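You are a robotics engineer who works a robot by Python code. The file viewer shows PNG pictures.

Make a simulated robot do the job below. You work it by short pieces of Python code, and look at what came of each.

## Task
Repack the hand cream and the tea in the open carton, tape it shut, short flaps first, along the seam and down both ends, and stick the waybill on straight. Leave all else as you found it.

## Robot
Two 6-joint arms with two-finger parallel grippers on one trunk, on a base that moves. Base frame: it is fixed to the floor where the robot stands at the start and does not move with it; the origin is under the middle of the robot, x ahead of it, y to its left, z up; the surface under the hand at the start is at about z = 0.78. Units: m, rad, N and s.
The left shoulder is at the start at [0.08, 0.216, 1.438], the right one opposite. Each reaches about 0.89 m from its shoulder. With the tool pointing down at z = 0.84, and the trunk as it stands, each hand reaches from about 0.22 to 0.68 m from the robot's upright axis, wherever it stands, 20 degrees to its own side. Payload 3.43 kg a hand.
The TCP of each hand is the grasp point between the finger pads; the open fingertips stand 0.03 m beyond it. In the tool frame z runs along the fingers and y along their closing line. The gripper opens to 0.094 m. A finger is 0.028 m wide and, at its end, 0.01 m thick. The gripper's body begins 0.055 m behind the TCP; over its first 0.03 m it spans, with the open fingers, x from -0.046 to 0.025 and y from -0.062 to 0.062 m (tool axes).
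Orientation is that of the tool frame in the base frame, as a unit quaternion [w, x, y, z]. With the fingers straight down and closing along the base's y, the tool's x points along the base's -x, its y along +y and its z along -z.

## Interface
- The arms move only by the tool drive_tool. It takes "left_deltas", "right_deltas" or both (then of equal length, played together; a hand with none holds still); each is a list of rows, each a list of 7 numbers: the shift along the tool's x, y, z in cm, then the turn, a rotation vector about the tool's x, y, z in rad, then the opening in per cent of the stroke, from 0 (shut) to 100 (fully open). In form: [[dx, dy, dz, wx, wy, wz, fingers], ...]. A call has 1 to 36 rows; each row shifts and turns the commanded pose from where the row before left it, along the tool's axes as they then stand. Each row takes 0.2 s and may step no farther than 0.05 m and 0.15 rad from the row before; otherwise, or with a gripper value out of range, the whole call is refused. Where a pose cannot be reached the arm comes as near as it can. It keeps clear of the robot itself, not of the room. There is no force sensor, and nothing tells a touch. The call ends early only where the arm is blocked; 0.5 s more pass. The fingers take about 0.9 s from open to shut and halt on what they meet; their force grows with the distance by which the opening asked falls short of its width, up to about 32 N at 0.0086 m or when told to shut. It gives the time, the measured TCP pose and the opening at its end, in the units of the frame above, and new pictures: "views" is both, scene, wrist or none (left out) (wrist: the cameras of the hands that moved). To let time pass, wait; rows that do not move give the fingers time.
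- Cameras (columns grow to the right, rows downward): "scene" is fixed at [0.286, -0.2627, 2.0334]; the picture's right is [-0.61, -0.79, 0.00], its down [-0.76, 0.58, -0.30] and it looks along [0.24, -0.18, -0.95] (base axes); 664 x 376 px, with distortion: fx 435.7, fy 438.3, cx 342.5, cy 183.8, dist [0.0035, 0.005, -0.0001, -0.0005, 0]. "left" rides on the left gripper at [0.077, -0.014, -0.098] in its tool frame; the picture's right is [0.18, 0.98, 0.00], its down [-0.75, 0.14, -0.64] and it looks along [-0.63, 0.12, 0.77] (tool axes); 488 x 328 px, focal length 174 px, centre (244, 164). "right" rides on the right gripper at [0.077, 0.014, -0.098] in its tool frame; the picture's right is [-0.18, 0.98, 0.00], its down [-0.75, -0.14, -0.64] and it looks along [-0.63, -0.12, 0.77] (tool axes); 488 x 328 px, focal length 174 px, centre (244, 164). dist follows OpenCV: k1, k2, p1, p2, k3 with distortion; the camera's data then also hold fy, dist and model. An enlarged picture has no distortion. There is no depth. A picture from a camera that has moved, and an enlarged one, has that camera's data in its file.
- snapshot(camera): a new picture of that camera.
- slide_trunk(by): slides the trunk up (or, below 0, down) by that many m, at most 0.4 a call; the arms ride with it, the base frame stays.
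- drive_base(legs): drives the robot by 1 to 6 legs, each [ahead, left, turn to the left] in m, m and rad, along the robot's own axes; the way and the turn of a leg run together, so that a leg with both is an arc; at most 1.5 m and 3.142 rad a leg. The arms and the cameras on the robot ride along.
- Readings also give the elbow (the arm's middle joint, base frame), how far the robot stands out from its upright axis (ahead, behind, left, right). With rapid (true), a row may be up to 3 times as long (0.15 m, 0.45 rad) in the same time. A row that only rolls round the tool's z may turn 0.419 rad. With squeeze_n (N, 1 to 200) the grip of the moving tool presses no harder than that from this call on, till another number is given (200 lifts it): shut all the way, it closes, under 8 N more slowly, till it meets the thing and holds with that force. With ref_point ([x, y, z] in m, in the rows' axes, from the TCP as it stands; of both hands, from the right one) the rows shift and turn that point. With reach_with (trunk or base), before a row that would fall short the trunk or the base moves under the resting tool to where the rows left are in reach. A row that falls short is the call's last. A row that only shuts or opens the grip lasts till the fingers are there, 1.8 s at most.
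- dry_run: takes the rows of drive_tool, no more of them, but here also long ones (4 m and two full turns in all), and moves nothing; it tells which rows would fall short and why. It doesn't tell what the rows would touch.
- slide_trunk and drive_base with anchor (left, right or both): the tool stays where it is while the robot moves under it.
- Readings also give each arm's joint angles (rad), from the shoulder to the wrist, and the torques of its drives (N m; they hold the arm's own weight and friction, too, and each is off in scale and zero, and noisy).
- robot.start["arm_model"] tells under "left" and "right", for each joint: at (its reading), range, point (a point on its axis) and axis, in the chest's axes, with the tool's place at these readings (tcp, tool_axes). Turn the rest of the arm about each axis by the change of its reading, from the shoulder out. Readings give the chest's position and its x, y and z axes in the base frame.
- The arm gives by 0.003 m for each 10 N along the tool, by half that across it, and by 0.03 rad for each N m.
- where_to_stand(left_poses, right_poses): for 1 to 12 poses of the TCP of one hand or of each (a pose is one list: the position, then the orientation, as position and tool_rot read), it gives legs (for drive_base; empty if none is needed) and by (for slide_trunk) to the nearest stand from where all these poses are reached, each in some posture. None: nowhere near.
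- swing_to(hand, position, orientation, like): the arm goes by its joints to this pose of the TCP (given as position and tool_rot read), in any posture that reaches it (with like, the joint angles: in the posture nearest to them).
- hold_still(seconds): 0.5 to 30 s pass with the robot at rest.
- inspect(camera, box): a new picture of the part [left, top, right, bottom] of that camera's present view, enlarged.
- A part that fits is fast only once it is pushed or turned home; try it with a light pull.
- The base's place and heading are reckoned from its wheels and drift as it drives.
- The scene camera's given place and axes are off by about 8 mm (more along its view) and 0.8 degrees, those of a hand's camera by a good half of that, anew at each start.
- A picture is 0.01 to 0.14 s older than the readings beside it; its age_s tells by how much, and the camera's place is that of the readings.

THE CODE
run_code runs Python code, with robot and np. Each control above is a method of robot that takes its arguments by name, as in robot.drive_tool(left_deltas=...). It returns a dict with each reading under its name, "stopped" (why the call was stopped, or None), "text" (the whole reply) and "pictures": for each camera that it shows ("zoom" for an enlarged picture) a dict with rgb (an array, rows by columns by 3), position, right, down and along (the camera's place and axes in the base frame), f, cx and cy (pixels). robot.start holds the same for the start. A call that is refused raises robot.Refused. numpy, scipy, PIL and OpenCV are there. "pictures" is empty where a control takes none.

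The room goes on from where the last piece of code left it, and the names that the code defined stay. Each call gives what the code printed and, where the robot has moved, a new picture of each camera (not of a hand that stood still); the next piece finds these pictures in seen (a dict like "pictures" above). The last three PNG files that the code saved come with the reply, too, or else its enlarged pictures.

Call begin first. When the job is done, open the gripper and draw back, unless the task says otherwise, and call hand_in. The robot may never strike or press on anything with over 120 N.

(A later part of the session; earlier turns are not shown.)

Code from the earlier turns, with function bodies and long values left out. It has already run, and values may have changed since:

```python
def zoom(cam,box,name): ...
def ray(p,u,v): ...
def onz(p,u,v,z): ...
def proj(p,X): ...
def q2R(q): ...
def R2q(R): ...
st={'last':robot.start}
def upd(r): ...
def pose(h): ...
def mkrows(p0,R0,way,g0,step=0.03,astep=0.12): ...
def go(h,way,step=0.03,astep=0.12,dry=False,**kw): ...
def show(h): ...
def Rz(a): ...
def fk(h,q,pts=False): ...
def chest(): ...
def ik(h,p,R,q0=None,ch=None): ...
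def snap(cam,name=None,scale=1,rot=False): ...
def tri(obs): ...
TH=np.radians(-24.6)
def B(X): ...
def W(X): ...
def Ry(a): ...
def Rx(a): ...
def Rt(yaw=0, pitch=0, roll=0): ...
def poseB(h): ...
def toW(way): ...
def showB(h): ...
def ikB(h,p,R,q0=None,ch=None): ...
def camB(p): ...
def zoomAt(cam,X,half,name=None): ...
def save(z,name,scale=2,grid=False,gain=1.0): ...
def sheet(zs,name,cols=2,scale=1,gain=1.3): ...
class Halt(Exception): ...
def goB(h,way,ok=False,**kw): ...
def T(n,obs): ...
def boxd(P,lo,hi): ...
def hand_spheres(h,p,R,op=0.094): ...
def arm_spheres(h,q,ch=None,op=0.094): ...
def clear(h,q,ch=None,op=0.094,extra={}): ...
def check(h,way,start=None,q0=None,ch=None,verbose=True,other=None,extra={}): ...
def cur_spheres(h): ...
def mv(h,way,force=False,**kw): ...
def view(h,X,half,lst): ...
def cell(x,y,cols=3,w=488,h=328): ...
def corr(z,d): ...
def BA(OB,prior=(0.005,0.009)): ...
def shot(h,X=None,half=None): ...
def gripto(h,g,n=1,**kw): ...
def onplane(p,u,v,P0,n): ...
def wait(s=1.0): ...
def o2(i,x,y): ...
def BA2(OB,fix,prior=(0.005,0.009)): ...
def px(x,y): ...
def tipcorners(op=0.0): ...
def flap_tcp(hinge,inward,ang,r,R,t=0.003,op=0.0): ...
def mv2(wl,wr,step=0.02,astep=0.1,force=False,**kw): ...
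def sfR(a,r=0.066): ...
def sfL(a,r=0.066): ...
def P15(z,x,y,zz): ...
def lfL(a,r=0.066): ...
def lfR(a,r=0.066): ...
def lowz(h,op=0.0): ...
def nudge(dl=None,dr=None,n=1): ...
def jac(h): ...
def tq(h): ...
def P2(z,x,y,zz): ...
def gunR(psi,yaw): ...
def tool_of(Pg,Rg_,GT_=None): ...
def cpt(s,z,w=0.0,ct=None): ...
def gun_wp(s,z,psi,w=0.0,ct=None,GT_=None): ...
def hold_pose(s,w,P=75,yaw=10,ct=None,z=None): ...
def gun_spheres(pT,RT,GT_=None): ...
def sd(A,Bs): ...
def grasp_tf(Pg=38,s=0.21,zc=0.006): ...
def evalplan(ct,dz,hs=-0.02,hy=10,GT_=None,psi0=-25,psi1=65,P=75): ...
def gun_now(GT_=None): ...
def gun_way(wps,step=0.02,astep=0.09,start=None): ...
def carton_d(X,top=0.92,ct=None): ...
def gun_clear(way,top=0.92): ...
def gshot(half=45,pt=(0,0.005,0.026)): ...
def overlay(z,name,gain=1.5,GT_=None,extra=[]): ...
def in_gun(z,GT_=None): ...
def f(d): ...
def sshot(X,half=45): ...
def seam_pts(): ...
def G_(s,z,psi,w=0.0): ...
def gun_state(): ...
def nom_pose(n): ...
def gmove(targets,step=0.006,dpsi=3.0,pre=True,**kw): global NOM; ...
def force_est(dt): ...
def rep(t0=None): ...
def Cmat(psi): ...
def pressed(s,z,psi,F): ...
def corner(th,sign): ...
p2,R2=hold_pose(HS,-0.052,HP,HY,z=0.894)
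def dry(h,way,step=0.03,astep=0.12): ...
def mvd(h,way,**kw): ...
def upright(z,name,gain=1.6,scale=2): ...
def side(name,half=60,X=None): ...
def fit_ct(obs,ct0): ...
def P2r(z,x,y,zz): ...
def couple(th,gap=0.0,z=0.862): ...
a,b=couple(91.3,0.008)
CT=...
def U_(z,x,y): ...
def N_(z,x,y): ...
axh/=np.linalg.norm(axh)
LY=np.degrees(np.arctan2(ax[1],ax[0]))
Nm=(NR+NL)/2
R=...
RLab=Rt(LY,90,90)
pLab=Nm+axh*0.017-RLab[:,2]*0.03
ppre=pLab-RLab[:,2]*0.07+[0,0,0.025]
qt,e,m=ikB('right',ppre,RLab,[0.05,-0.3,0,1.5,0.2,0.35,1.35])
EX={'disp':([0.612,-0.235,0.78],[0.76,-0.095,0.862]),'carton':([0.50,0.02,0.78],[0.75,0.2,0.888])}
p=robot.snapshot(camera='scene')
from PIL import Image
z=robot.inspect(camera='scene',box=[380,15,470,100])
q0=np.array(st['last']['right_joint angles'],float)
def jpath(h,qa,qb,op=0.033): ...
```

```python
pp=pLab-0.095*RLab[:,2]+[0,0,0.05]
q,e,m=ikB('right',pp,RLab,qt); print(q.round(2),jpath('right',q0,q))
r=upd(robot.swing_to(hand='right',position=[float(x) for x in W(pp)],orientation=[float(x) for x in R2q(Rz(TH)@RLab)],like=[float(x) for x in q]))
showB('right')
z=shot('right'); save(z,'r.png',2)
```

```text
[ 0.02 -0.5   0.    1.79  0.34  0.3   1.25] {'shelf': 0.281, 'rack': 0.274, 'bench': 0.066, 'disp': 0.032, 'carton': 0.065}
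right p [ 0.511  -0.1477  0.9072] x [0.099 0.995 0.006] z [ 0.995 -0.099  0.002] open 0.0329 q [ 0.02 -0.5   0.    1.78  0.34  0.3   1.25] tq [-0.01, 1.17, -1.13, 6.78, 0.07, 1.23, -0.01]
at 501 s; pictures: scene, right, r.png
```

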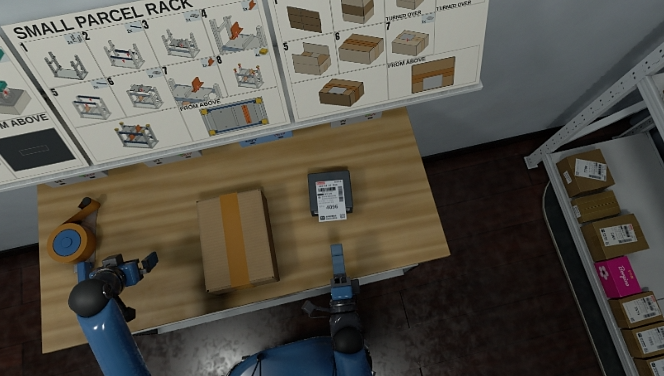

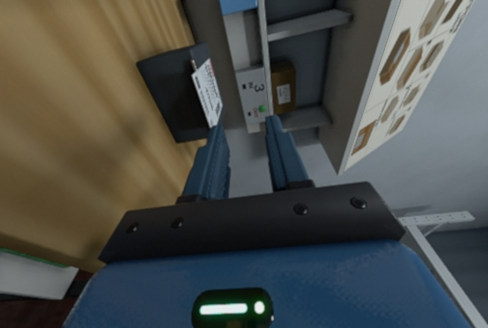

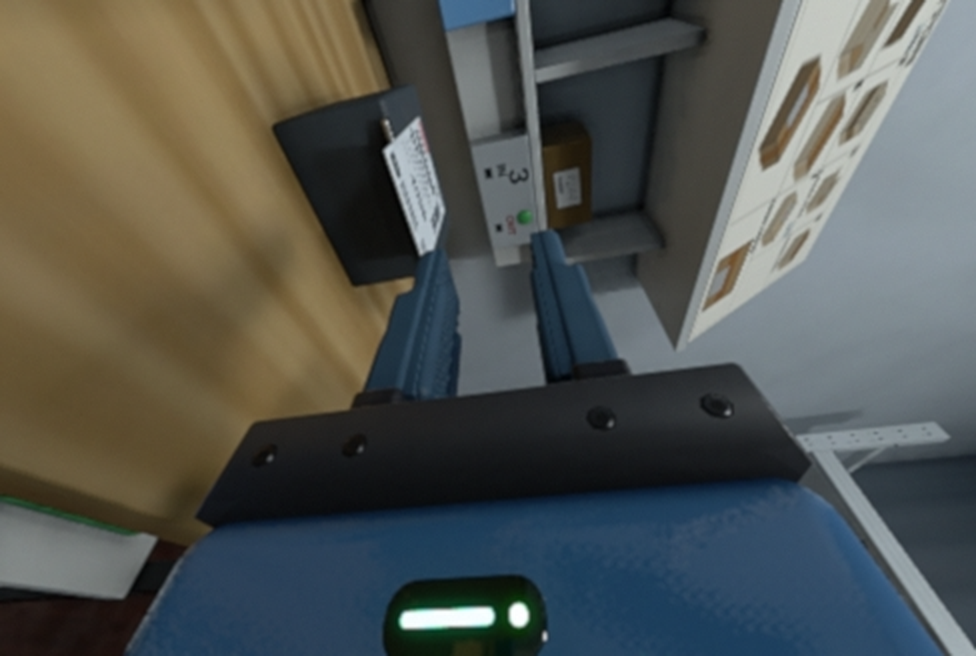

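```python
p1=pLab-0.05*RLab[:,2]+[0,0,0.004]
print(check('right',[(p1,RLab,35)],extra=EX))
mvd('right',[(p1,RLab,35)],step=0.02)
z=shot('right',np.array([0.62,-0.158,0.857]),60); 
LC=np.array([[0.6138,-0.1956,0.857],[0.6216,-0.1208,0.857],[0.7397,-0.132,0.857],[0.7258,-0.2078,0.857]])
print([proj(z,X) for X in LC])
save(z,'r.png',2)
zs=sshot(np.array([0.62,-0.158,0.857]),45); save(zs,'s.png',2)
```

```text
check right err 0.0000 margin 0.71 jump 0.09 {'shelf': 0.32, 'rack': 0.284, 'bench': 0.017, 'disp': 0.026, 'carton': 0.064} qend [ 0.04 -0.34  0.    1.53  0.2   0.39  1.38]
(np.float64(8.68181720966017e-09), np.float64(0.7055489105691297), {'shelf': 0.3204585769044085, 'rack': 0.2841778151043911, 'bench': 0.0174856896695721, 'disp': 0.026177621363110973, 'carton': 0.06402556390822386}, array([ 0.0403, -0.3352,  0.    ,  1.5257,  0.2021,  0.3873,  1.3836]))
right p [ 0.5542 -0.1523  0.8622] x [ 0.098  0.995 -0.006] z [ 0.995 -0.098  0.003] open 0.0329 q [ 0.04 -0.34  0.    1.53  0.2   0.39  1.38] tq [0.46, 2.83, -1.25, 6.79, 0.06, 1.08, -0.04]
[array([279.4077, 283.9104]), array([219.3927,  -9.5123]), array([ 237.7173, -103.5295]), array([276.3967, 122.1119])]
at 502 s; pictures: scene, right, r.png, s.png
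```

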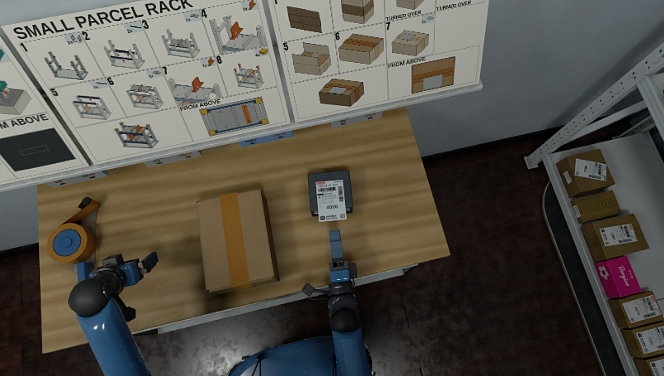

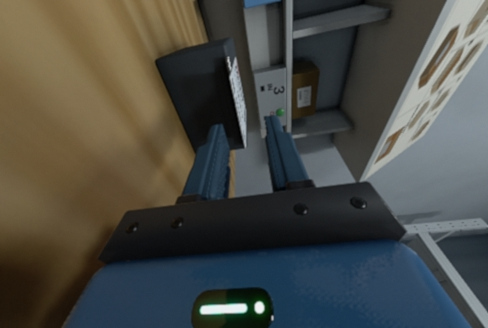

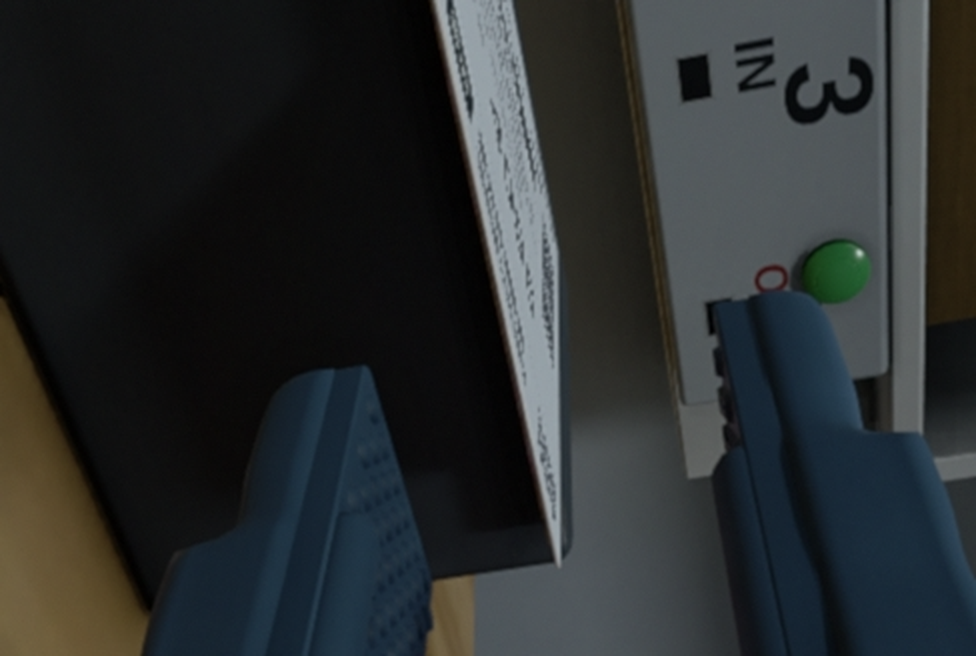

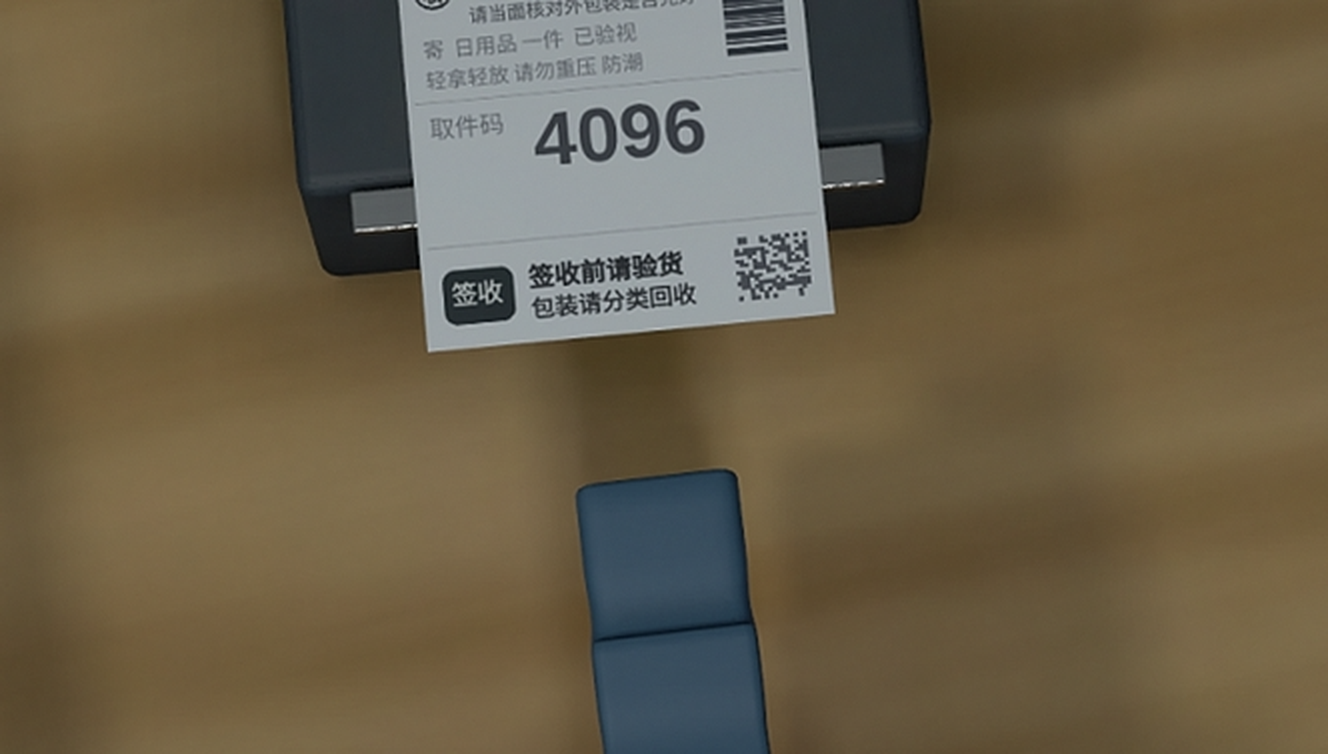

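```python
a=onz(zs,(428/2,351/2),0.857); b=onz(zs,(835/2,314/2),0.857)
f1=onz(zs,(576/2,487/2),0.884); f2=onz(zs,(737/2,469/2),0.884)
print(a,b,(a+b)/2,f1,f2,(f1+f2)/2)
p,R=poseB('right'); print(p+0.03*R[:,2])
print(R.T@((a+b)/2-(f1+f2)/2))
p2=pLab-0.015*RLab[:,2]
mvd('right',[(p2,RLab,35)],step=0.01)
z=shot('right',np.array([0.62,-0.15,0.857]),60); save(z,'r.png',2)
zs=sshot(np.array([0.62,-0.158,0.857]),45); save(zs,'s.png',2)
```

```text
Traceback (most recent call last):
  File "code124", line 1, in <module>
    a=onz(zs,(428/2,351/2),0.857); b=onz(zs,(835/2,314/2),0.857)
TypeError: onz() missing 1 required positional argument: 'z'
at 502 s; pictures: none, as the robot has not moved
```

```python
a=onz(zs,428/2,351/2,0.857); b=onz(zs,835/2,314/2,0.857)
f1=onz(zs,576/2,487/2,0.884); f2=onz(zs,737/2,469/2,0.884)
print(a,b,(a+b)/2,f1,f2,(f1+f2)/2)
p,R=poseB('right'); print(p+0.03*R[:,2])
print(R.T@((a+b)/2-(f1+f2)/2))
```

```text
[ 0.626  -0.1192  0.857 ] [ 0.6165 -0.1947  0.857 ] [ 0.6212 -0.157   0.857 ] [ 0.5898 -0.1403  0.884 ] [ 0.5867 -0.1695  0.884 ] [ 0.5883 -0.1549  0.884 ]
[ 0.5841 -0.1552  0.8623]
[ 0.0013 -0.0271  0.0329]
at 502 s; pictures: none, as the robot has not moved
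```

```python
p2=pLab+0.001*RLab[:,2]+[0,0,-0.0005]
mvd('right',[(p2,RLab,35)],step=0.01)
z=shot('right',np.array([0.63,-0.145,0.857]),60); save(z,'r.png',2,gain=1.5)
zs=sshot(np.array([0.65,-0.158,0.857]),45); save(zs,'s.png',2)
```

```text
right p [ 0.6061 -0.1563  0.8554] x [0.107 0.994 0.001] z [ 0.994 -0.107 -0.004] open 0.0329 q [ 0.05 -0.2   0.    1.4   0.21  0.37  1.38] tq [0.52, 5.26, -1.08, 6.97, 0.08, 1.06, -0.02]
at 504 s; pictures: scene, right, r.png, s.png
```

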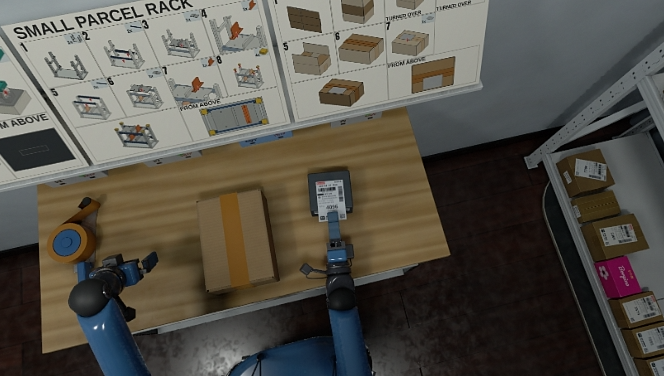

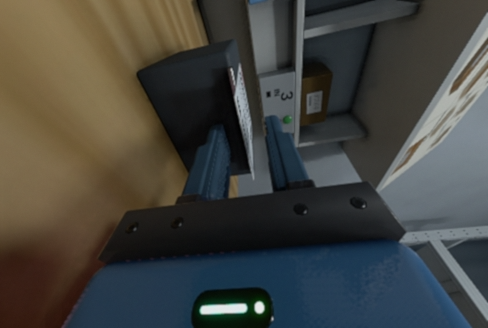

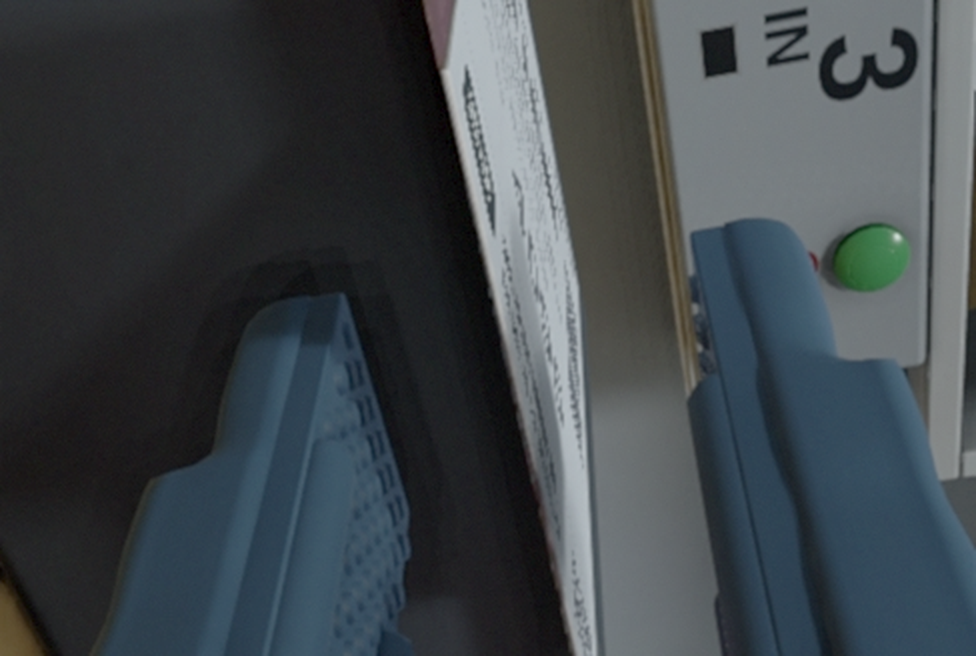

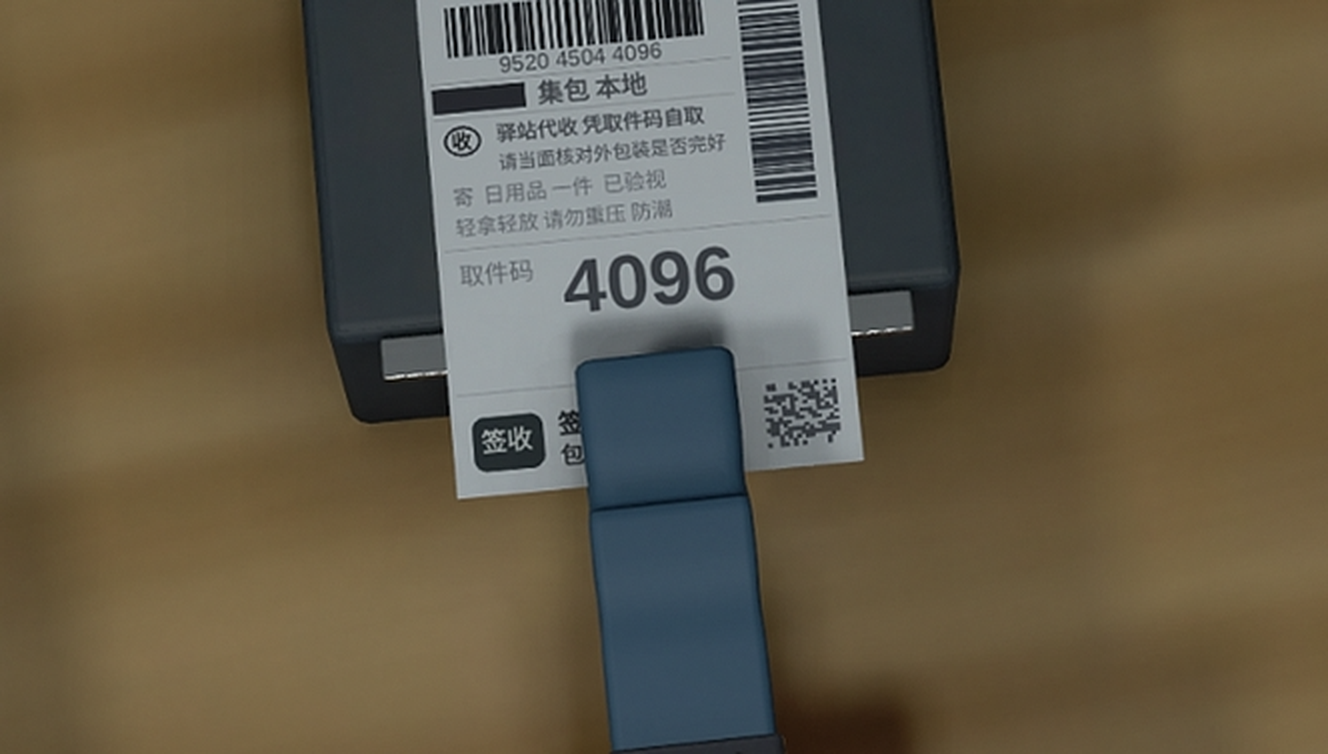

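```python
nudge(dr=[0,0,0.0016]); showB('right')
gripto('right',10); showB('right')
z=shot('right',np.array([0.63,-0.145,0.857]),60); save(z,'r.png',2,gain=1.5)
```

```text
right p [ 0.6063 -0.1575  0.8571] x [0.109 0.994 0.   ] z [ 0.994 -0.109 -0.006] open 0.0329 q [ 0.05 -0.2   0.    1.41  0.22  0.36  1.37] tq [0.38, 5.39, -1.09, 7.04, 0.07, 1.06, -0.05]
right opening 0.0099
right p [ 0.6063 -0.1575  0.8569] x [0.109 0.994 0.   ] z [ 0.994 -0.109 -0.006] open 0.0099 q [ 0.05 -0.2   0.    1.41  0.22  0.36  1.37] tq [0.23, 5.88, -1.22, 6.82, 0.01, 1.17, 0.01]
at 506 s; pictures: scene, right, r.png
```

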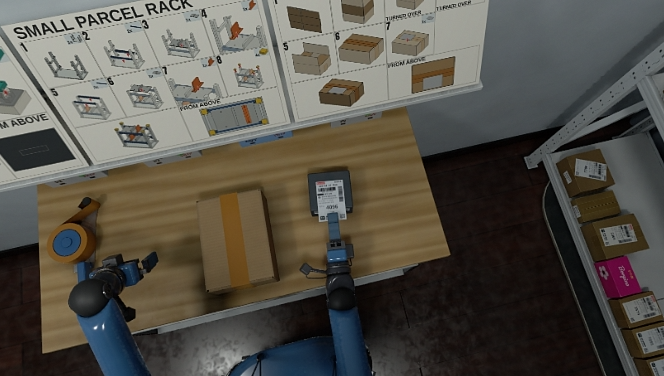

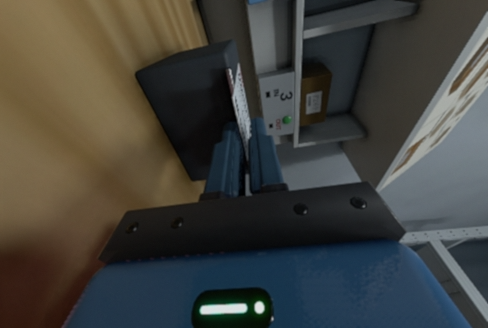

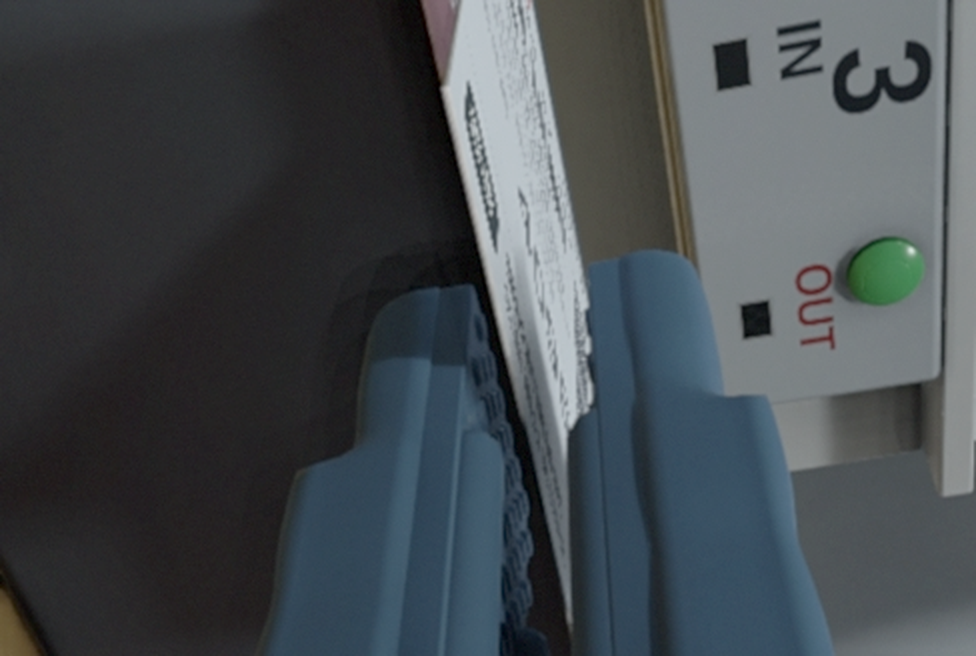

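```python
gripto('right',0,n=2); wait(0.6); showB('right')
zs0=sshot(np.array([0.68,-0.165,0.857]),45)
z0=shot('right',np.array([0.63,-0.145,0.857]),60)
d=-0.010*RLab[:,2]+np.array([0,0,0.002])
nudge(dr=d,n=4); showB('right')
zs1=sshot(np.array([0.68,-0.165,0.857]),45)
z1=shot('right',np.array([0.63,-0.145,0.857]),60)
sheet([zs0,zs1,z0,z1],'s.png',2,1)
```

```text
right opening 0.0001
right p [ 0.6059 -0.1571  0.8569] x [0.109 0.994 0.   ] z [ 0.994 -0.109 -0.006] open 0.0001 q [ 0.04 -0.2   0.    1.41  0.22  0.36  1.37] tq [0.29, 6.46, -0.79, 7.08, 0.05, 1.21, 0.03]
right p [ 0.5974 -0.1556  0.8599] x [0.109 0.994 0.   ] z [ 0.994 -0.109 -0.006] open 0.0001 q [ 0.04 -0.23  0.    1.44  0.23  0.36  1.36] tq [0.53, 4.98, -1.17, 7.03, -0.04, 1.31, 0.03]
at 508 s; pictures: scene, right, s.png
```

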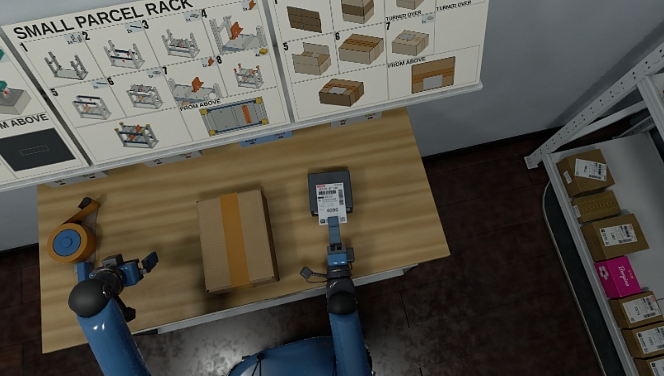

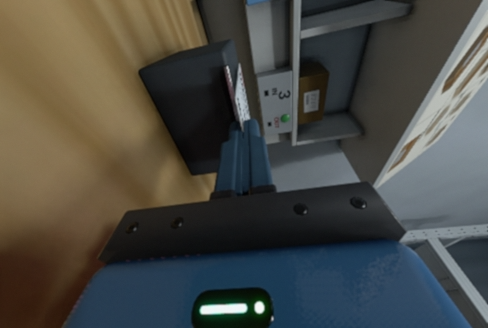

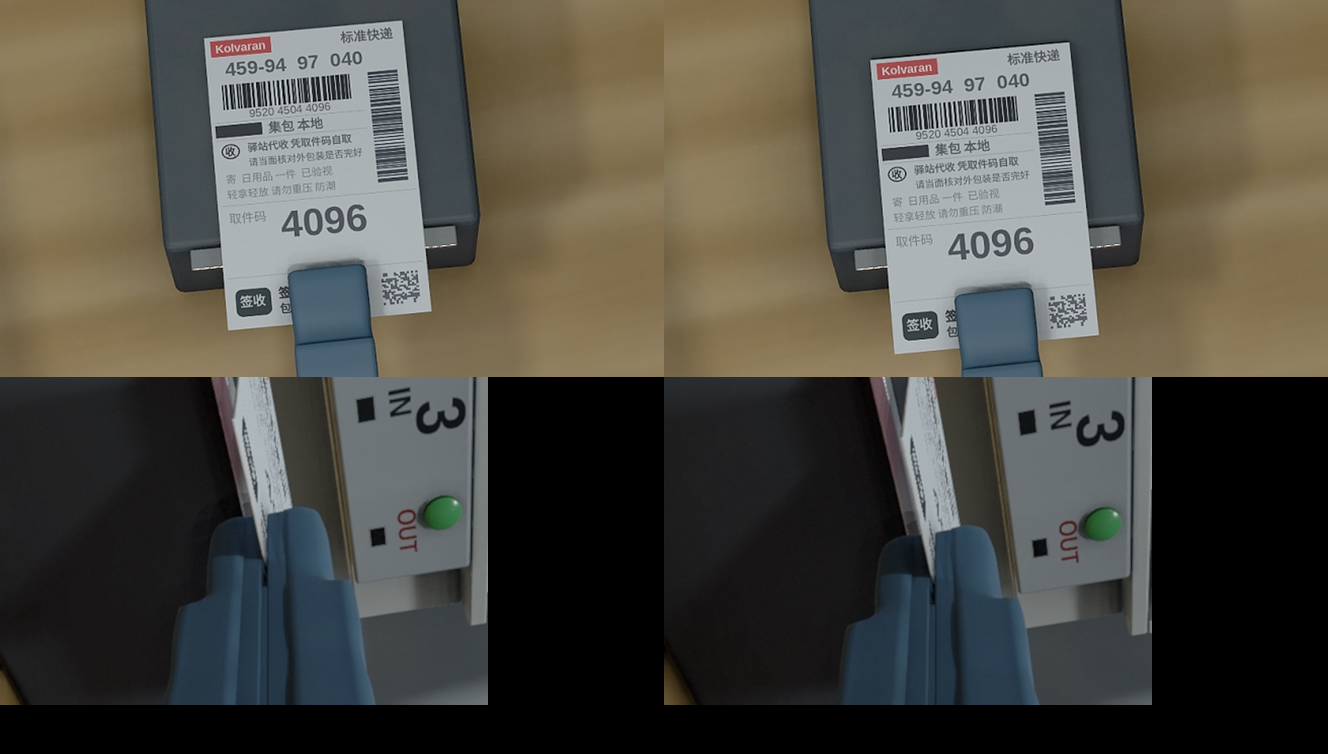

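```python
p,R=poseB('right')
mvd('right',[(p-0.03*RLab[:,2]+[0,0,0.015],RLab,0)],step=0.006)
zs0=sshot(np.array([0.65,-0.165,0.87]),45)
z0=shot('right',np.array([0.63,-0.145,0.87]),80)
p,R=poseB('right')
mvd('right',[(p-0.02*RLab[:,2]+[0,0,0.05],RLab,0)],step=0.012)
zs1=sshot(np.array([0.62,-0.165,0.92]),45)
z1=shot('right',np.array([0.61,-0.145,0.92]),80)
sheet([zs0,zs1,z0,z1],'s.png',2,1)
```

```text
right p [ 0.5656 -0.1523  0.8757] x [0.101 0.995 0.004] z [ 0.995 -0.101  0.001] open 0.0001 q [ 0.04 -0.32  0.    1.57  0.24  0.34  1.35] tq [0.28, 3.24, -0.96, 7.26, -0.04, 1.14, 0.0]
right p [ 0.5459 -0.1498  0.9248] x [0.099 0.995 0.005] z [ 0.995 -0.099 -0.002] open 0.0001 q [ 0.02 -0.43  0.    1.8   0.43  0.21  1.15] tq [0.16, 2.73, -1.11, 6.84, -0.06, 1.14, 0.04]
at 511 s; pictures: scene, right, s.png
```

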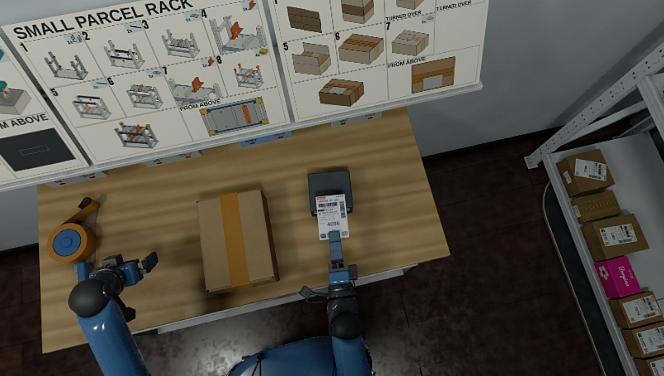

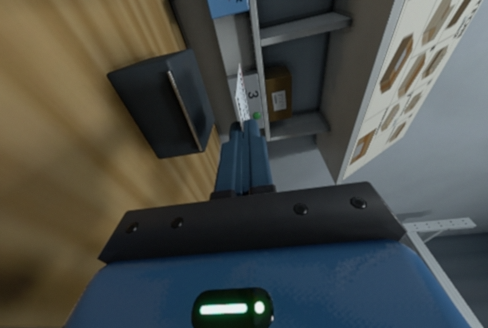

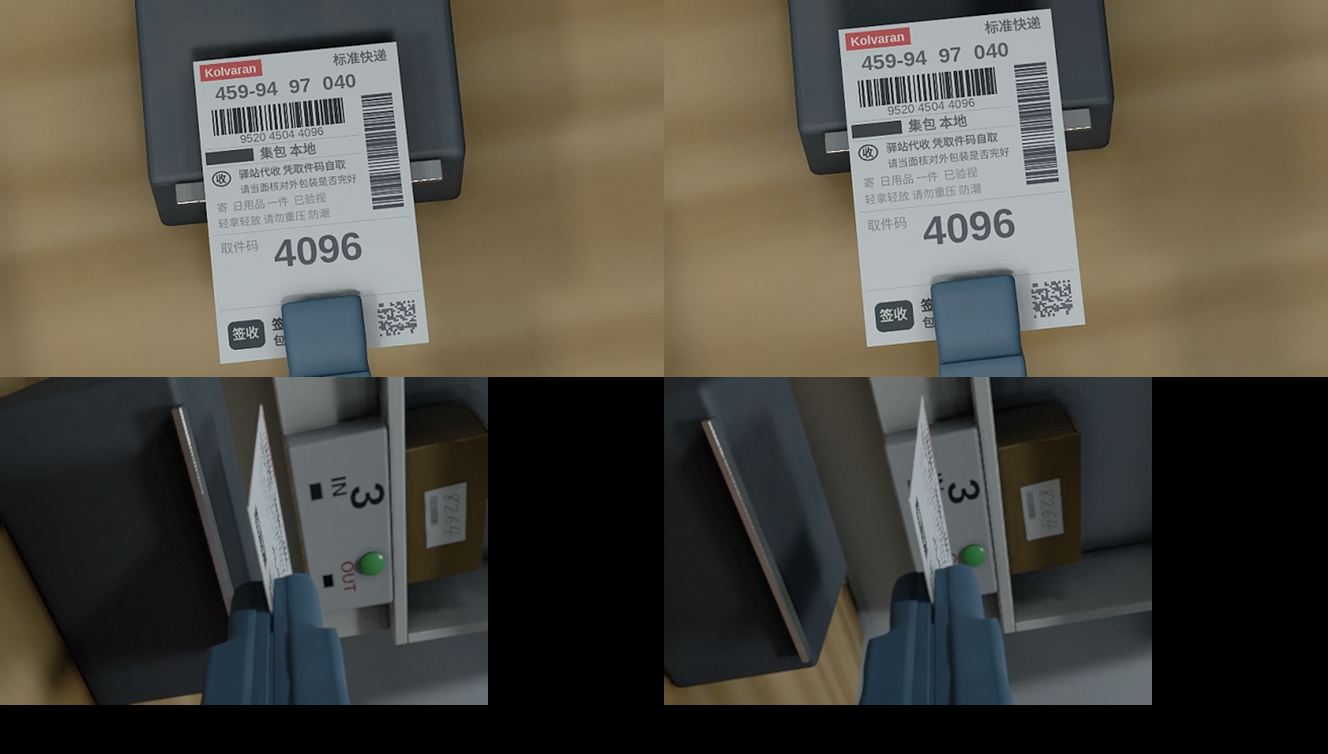

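```python
p,R=poseB('right')
px={'FL':(175,29),'FR':(387,9),'NR':(421,324),'NL':(202,346)}
LT={}
for k,(u,v) in px.items():
    X=onplane(zs1,u,v,p,R[:,1]); LT[k]=R.T@(X-p); print(k,X.round(4),LT[k].round(4))
for k,w in (('FL',(258,19)),('NL',(245,122))):
    X=T(k,[(zs1,*px[k]),(z1,*w)]); print('  tool',(R.T@(X-p)).round(4))
ax=(LT['FL']+LT['FR']-LT['NL']-LT['NR'])/2; print('len',np.linalg.norm(ax),'ang',np.degrees(np.arctan2(ax[0],ax[2])))
print('centre',sum(LT.values())/4)
zc=sshot(np.array([0.6245,0.109,0.886]),70); save(zc,'c.png',2)
for s in(-0.122,0.122):
    for w in(-0.0875,0.0875): print(s,w,(proj(zc,cpt(s,0.886,w))*2).round(0))
```

```text
FL [ 0.6784 -0.1243  0.9247] [ 0.0386 -0.      0.1292]
FR [ 0.6694 -0.1999  0.9243] [-0.0376 -0.      0.1278]
NR [ 0.5558 -0.1866  0.9246] [-0.0356 -0.      0.0135]
NL [ 0.5646 -0.1107  0.925 ] [ 0.0408 -0.      0.0147]
FL [ 0.6776 -0.1254  0.9262] [0.0011, 0.0011]
  tool [0.0374 0.0016 0.1286]
NL [ 0.5638 -0.1121  0.9258] [0.0014, 0.0014]
  tool [0.0394 0.0009 0.0141]
len 0.11445824825307307 ang -1.0280037517632603
centre [ 0.0015 -0.      0.0713]
-0.122 -0.0875 [ 888. -135.]
-0.122 0.0875 [282. -14.]
0.122 -0.0875 [1026.  708.]
0.122 0.0875 [383. 845.]
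at 511 s; pictures: c.png
```

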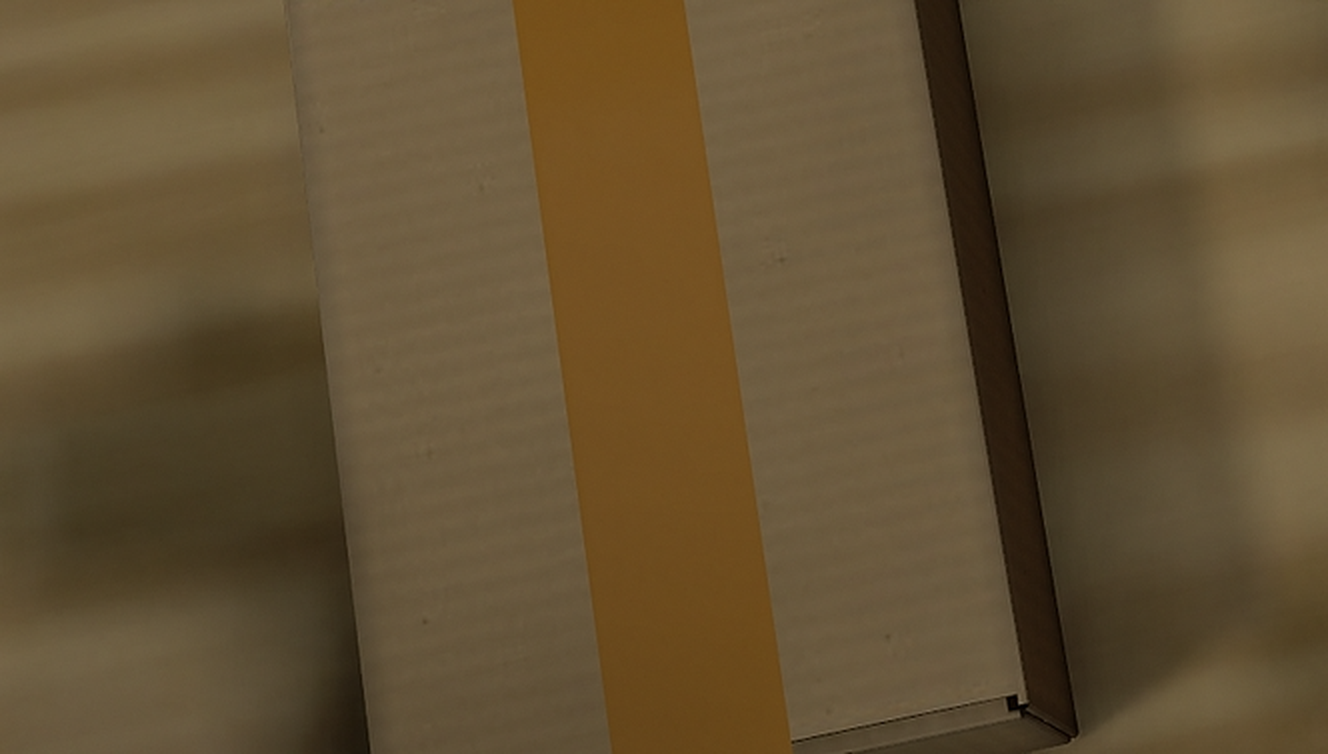

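```python
FARt=np.array([0.0,0.0005,0.1287])
def labpose(th,h,s=-0.054,w=-0.0432,yaw=0.4):
    R=Rt(yaw,90-th,90); X=cpt(s,0.886+h,w); return X-R@FARt,R
pH,RH=labpose(14,0.06); pL,RL=labpose(14,0.015); pT,RT_=labpose(14,0.0)
p,R=poseB('right')
way=[(np.array([0.55,-0.08,0.965]),Rt(-3,88,90),0),(pH,RH,0),(pL,RL,0),(pT,RT_,0)]
for i in range(1,5):
    print(way[i-1][0].round(3)); check('right',way[:i],extra=EX,other=cur_spheres('left'))
dry('right',way)
pW=pT-0.04*RT_[:,2]
check('right',way+[(pW,RT_,10)],extra=EX); dry('right',way+[(pW,RT_,10)])
```

```text
[ 0.55  -0.08   0.965]
check right err 0.0000 margin 0.61 jump 0.49 {'shelf': 0.266, 'rack': 0.289, 'bench': 0.095, 'disp': 0.076, 'carton': 0.071, 'other': 0.275} qend [-0.28 -0.42  0.    1.95  1.55  0.34  0.03]
[0.553 0.065 0.977]
check right err 0.0000 margin 0.58 jump 0.49 {'shelf': 0.259, 'rack': 0.286, 'bench': 0.095, 'disp': 0.076, 'carton': 0.036, 'other': 0.137} qend [-0.74 -0.22  0.    1.97  2.07  0.86 -0.47]
[0.553 0.065 0.932]
check right err 0.0000 margin 0.58 jump 0.49 {'shelf': 0.259, 'rack': 0.286, 'bench': 0.095, 'disp': 0.076, 'carton': 0.012, 'other': 0.137} qend [-0.74 -0.22  0.    1.83  1.96  0.8  -0.3 ]
[0.553 0.065 0.917]
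check right err 0.0000 margin 0.58 jump 0.49 {'shelf': 0.259, 'rack': 0.286, 'bench': 0.09, 'disp': 0.076, 'carton': 0.005, 'other': 0.137} qend [-0.74 -0.21  0.    1.77  1.91  0.78 -0.24]
check right err 0.0000 margin 0.58 jump 0.49 {'shelf': 0.259, 'rack': 0.286, 'bench': 0.09, 'disp': 0.076, 'carton': 0.005} qend [-0.85 -0.29  0.    1.87  1.9   0.89 -0.22]
at 511 s; pictures: scene
```

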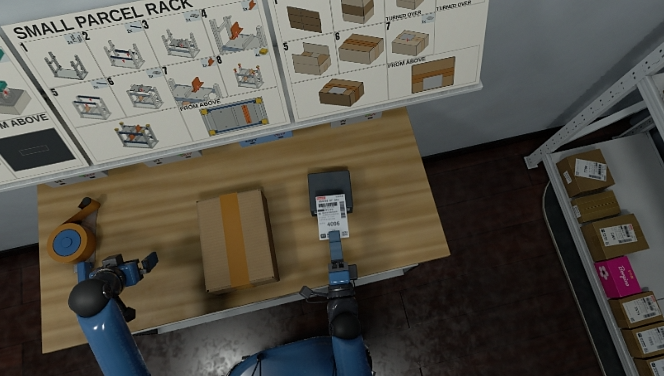

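```python
mvd('right',way[:1],step=0.008)
mvd('right',way[1:2],step=0.015)
zc=sshot(np.array([0.62,0.08,0.9]),90); save(zc,'c.png',2)
```

```text
right p [ 0.5497 -0.0791  0.9635] x [ 0.055  0.998 -0.01 ] z [ 0.998 -0.055 -0.031] open 0.0001 q [-0.29 -0.43  0.    1.95  1.53  0.36  0.05] tq [0.73, 2.78, -0.99, 7.51, -0.34, -0.14, 0.05]
right p [0.5539 0.0634 0.978 ] x [-0.013  1.     0.001] z [ 0.97   0.013 -0.244] open 0.0001 q [-0.74 -0.22  0.    1.98  2.08  0.85 -0.49] tq [0.34, 6.07, -0.7, 6.97, -0.57, -0.81, -0.01]
at 516 s; pictures: scene, right, c.png
```

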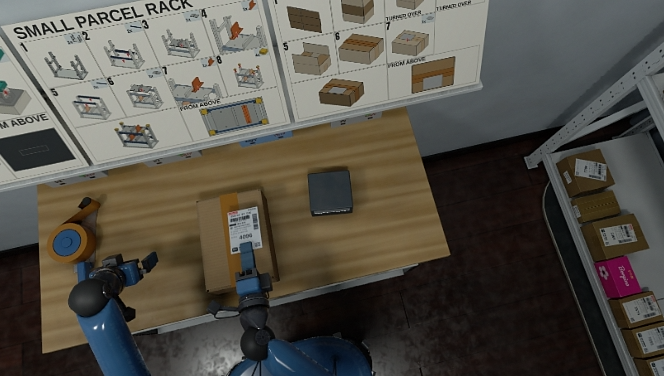

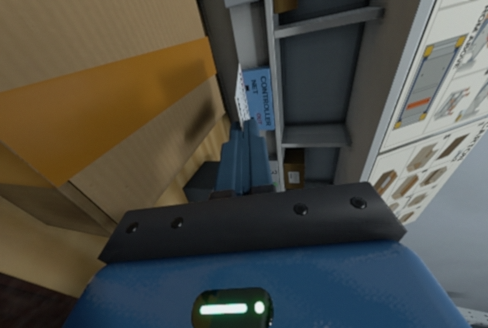

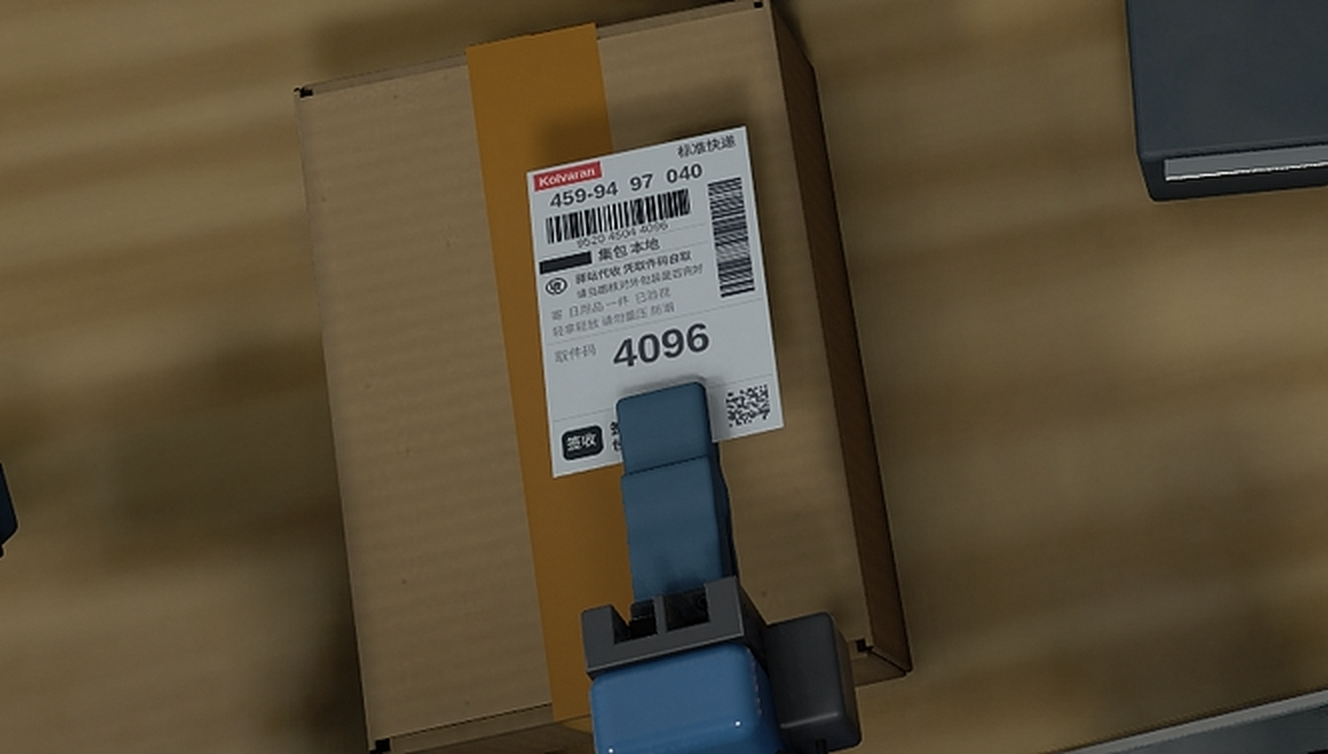

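```python
p,R=poseB('right')
def meas_label(z,px,p,R):
    L={k:onplane(z,u/2,v/2,p,R[:,1]) for k,(u,v) in px.items()}
    for k in L: print(k,L[k].round(4),(R.T@(L[k]-p)).round(4))
    ax=(L['FL']+L['FR']-L['NL']-L['NR']); ac=L['FL']+L['NL']-L['FR']-L['NR']
    print('label yaw',np.degrees(np.arctan2(ax[1],ax[0])),np.degrees(np.arctan2(-ac[0],ac[1])))
    return L
L=meas_label(zc,{'FL':(527,172),'FR':(745,126),'NR':(784,428),'NL':(553,477)},p,R)
C={k:onz(zc,u/2,v/2,0.886) for k,(u,v) in {'FL':(294,90),'FR':(770,0),'NR':(872,650),'NL':(371,752),'tF':(467,47),'tN':(554,720),'trF':(596,23)}.items()}
for k in C: print(k,C[k].round(4))
for a,b in(('FL','NL'),('FR','NR'),('tF','tN')):
    d=C[a]-C[b]; print(a,np.degrees(np.arctan2(d[1],d[0])))
for a,b in(('FL','FR'),('NL','NR')):
    d=C[a]-C[b]; print(a,np.degrees(np.arctan2(-d[0],d[1])))
```

```text
FL [0.6799 0.1038 0.9462] [0.0387 0.     0.1305]
FR [0.6798 0.0276 0.9464] [-0.0375 -0.      0.1294]
NR [0.568  0.0278 0.9745] [-0.0359 -0.      0.014 ]
NL [0.5685 0.1042 0.9743] [0.0406 0.     0.0156]
label yaw -0.13871102991240838 -0.2266864786686757
FL [0.7462 0.1954 0.886 ]
FR [0.7426 0.0191 0.886 ]
NR [0.5011 0.023  0.886 ]
NL [0.5045 0.1982 0.886 ]
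tF [0.7488 0.1312 0.886 ]
tN [0.5015 0.1349 0.886 ]
trF [0.7477 0.0834 0.886 ]
FL -0.6582067612857401
FR -0.9222472504561663
tF -0.8518962406045913
FL -1.1646422543783244
NL -1.0889755702243933
at 516 s; pictures: none, as the robot has not moved
```

```python
CT['c']=np.array([0.6236,0.1089]); CT['yaw']=89.1
FARt=np.array([0.0006,0.0003,0.1298])
pL,RL=labpose(14,0.012,s=-0.054,w=-0.0435,yaw=0.05)
print(pL,check('right',[(pL,RL,0)],extra=EX))
mvd('right',[(pL,RL,0)],step=0.008)
Xf=cpt(-0.054,0.886,-0.0435); print(Xf)
for yw in(-45,-60,-75,-90):
    for pt in(15,25):
        Rl=Rt(yw,pt); pl=Xf+[0,0,0.006]-0.03*Rl[:,2]
        print(yw,pt,end=' ');check('left',[(np.array([0.64,0.28,0.97]),Rl,0),(pl+[0,0,0.05],Rl,0),(pl,Rl,0)],other=cur_spheres('right'))
zc=sshot(np.array([0.62,0.08,0.9]),90); save(zc,'c.png',2)
z=shot('right',np.array([0.6,0.066,0.89]),110); save(z,'r.png',2,gain=1.3)
```

```text
check right err 0.0000 margin 0.67 jump 0.11 {'shelf': 0.275, 'rack': 0.287, 'bench': 0.102, 'disp': 0.16, 'carton': 0.014} qend [-0.75 -0.22  0.    1.82  1.94  0.81 -0.28]
[0.5509 0.0638 0.9291] (np.float64(6.26362668410578e-15), np.float64(0.6673691024652657), {'shelf': 0.27462760056787017, 'rack': 0.2871011182473945, 'bench': 0.10239226426657634, 'disp': 0.15954936254903446, 'carton': 0.013548976505648597}, array([-0.7545, -0.2226,  0.    ,  1.8183,  1.9376,  0.8071, -0.2772]))
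right p [0.5507 0.065  0.9288] x [ 0.003  1.    -0.   ] z [ 0.97  -0.003 -0.242] open 0.0001 q [-0.76 -0.22  0.    1.82  1.94  0.82 -0.28] tq [0.86, 6.19, -0.95, 7.67, -0.63, -0.56, -0.02]
[0.6769 0.0646 0.886 ]
-45 15 check left err 0.0000 margin 0.10 jump 0.10 {'shelf': 0.072, 'rack': 0.137, 'bench': 0.109, 'other': 0.044} qend [-0.4   0.51  0.    1.33  0.1  -1.6  -0.39]
-45 25 check left err 0.0000 margin 0.23 jump 0.11 {'shelf': 0.092, 'rack': 0.15, 'bench': 0.108, 'other': 0.033} qend [-0.37  0.4   0.    1.47  0.18 -1.46 -0.42]
-60 15 check left err 0.0000 margin 0.07 jump 0.11 {'shelf': 0.064, 'rack': 0.131, 'bench': 0.109, 'other': 0.045} qend [-0.37  0.53  0.    1.29  0.17 -1.62 -0.66]
-60 25 check left err 0.0000 margin 0.16 jump 0.12 {'shelf': 0.078, 'rack': 0.14, 'bench': 0.108, 'other': 0.036} qend [-0.32  0.44  0.    1.4   0.29 -1.51 -0.71]
-75 15 check left err 0.0000 margin 0.02 jump 0.13 {'shelf': 0.057, 'rack': 0.128, 'bench': 0.109, 'other': 0.05} qend [-0.35  0.57  0.    1.23  0.22 -1.65 -0.94]
-75 25 check left err 0.0000 margin 0.08 jump 0.14 {'shelf': 0.066, 'rack': 0.133, 'bench': 0.108, 'other': 0.047} qend [-0.29  0.5   0.    1.3   0.37 -1.57 -0.99]
-90 15 check left err 0.0062 margin 0.00 jump 0.13 {'shelf': 0.05, 'rack': 0.129, 'bench': 0.109, 'other': 0.058} qend [-0.34  0.61  0.    1.15  0.25 -1.67 -1.21]
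-90 25 check left err 0.0000 margin 0.00 jump 0.14 {'shelf': 0.05, 'rack': 0.129, 'bench': 0.108, 'other': 0.062} qend [-0.27  0.57  0.    1.18  0.42 -1.63 -1.26]
at 518 s; pictures: scene, right, c.png, r.png
```

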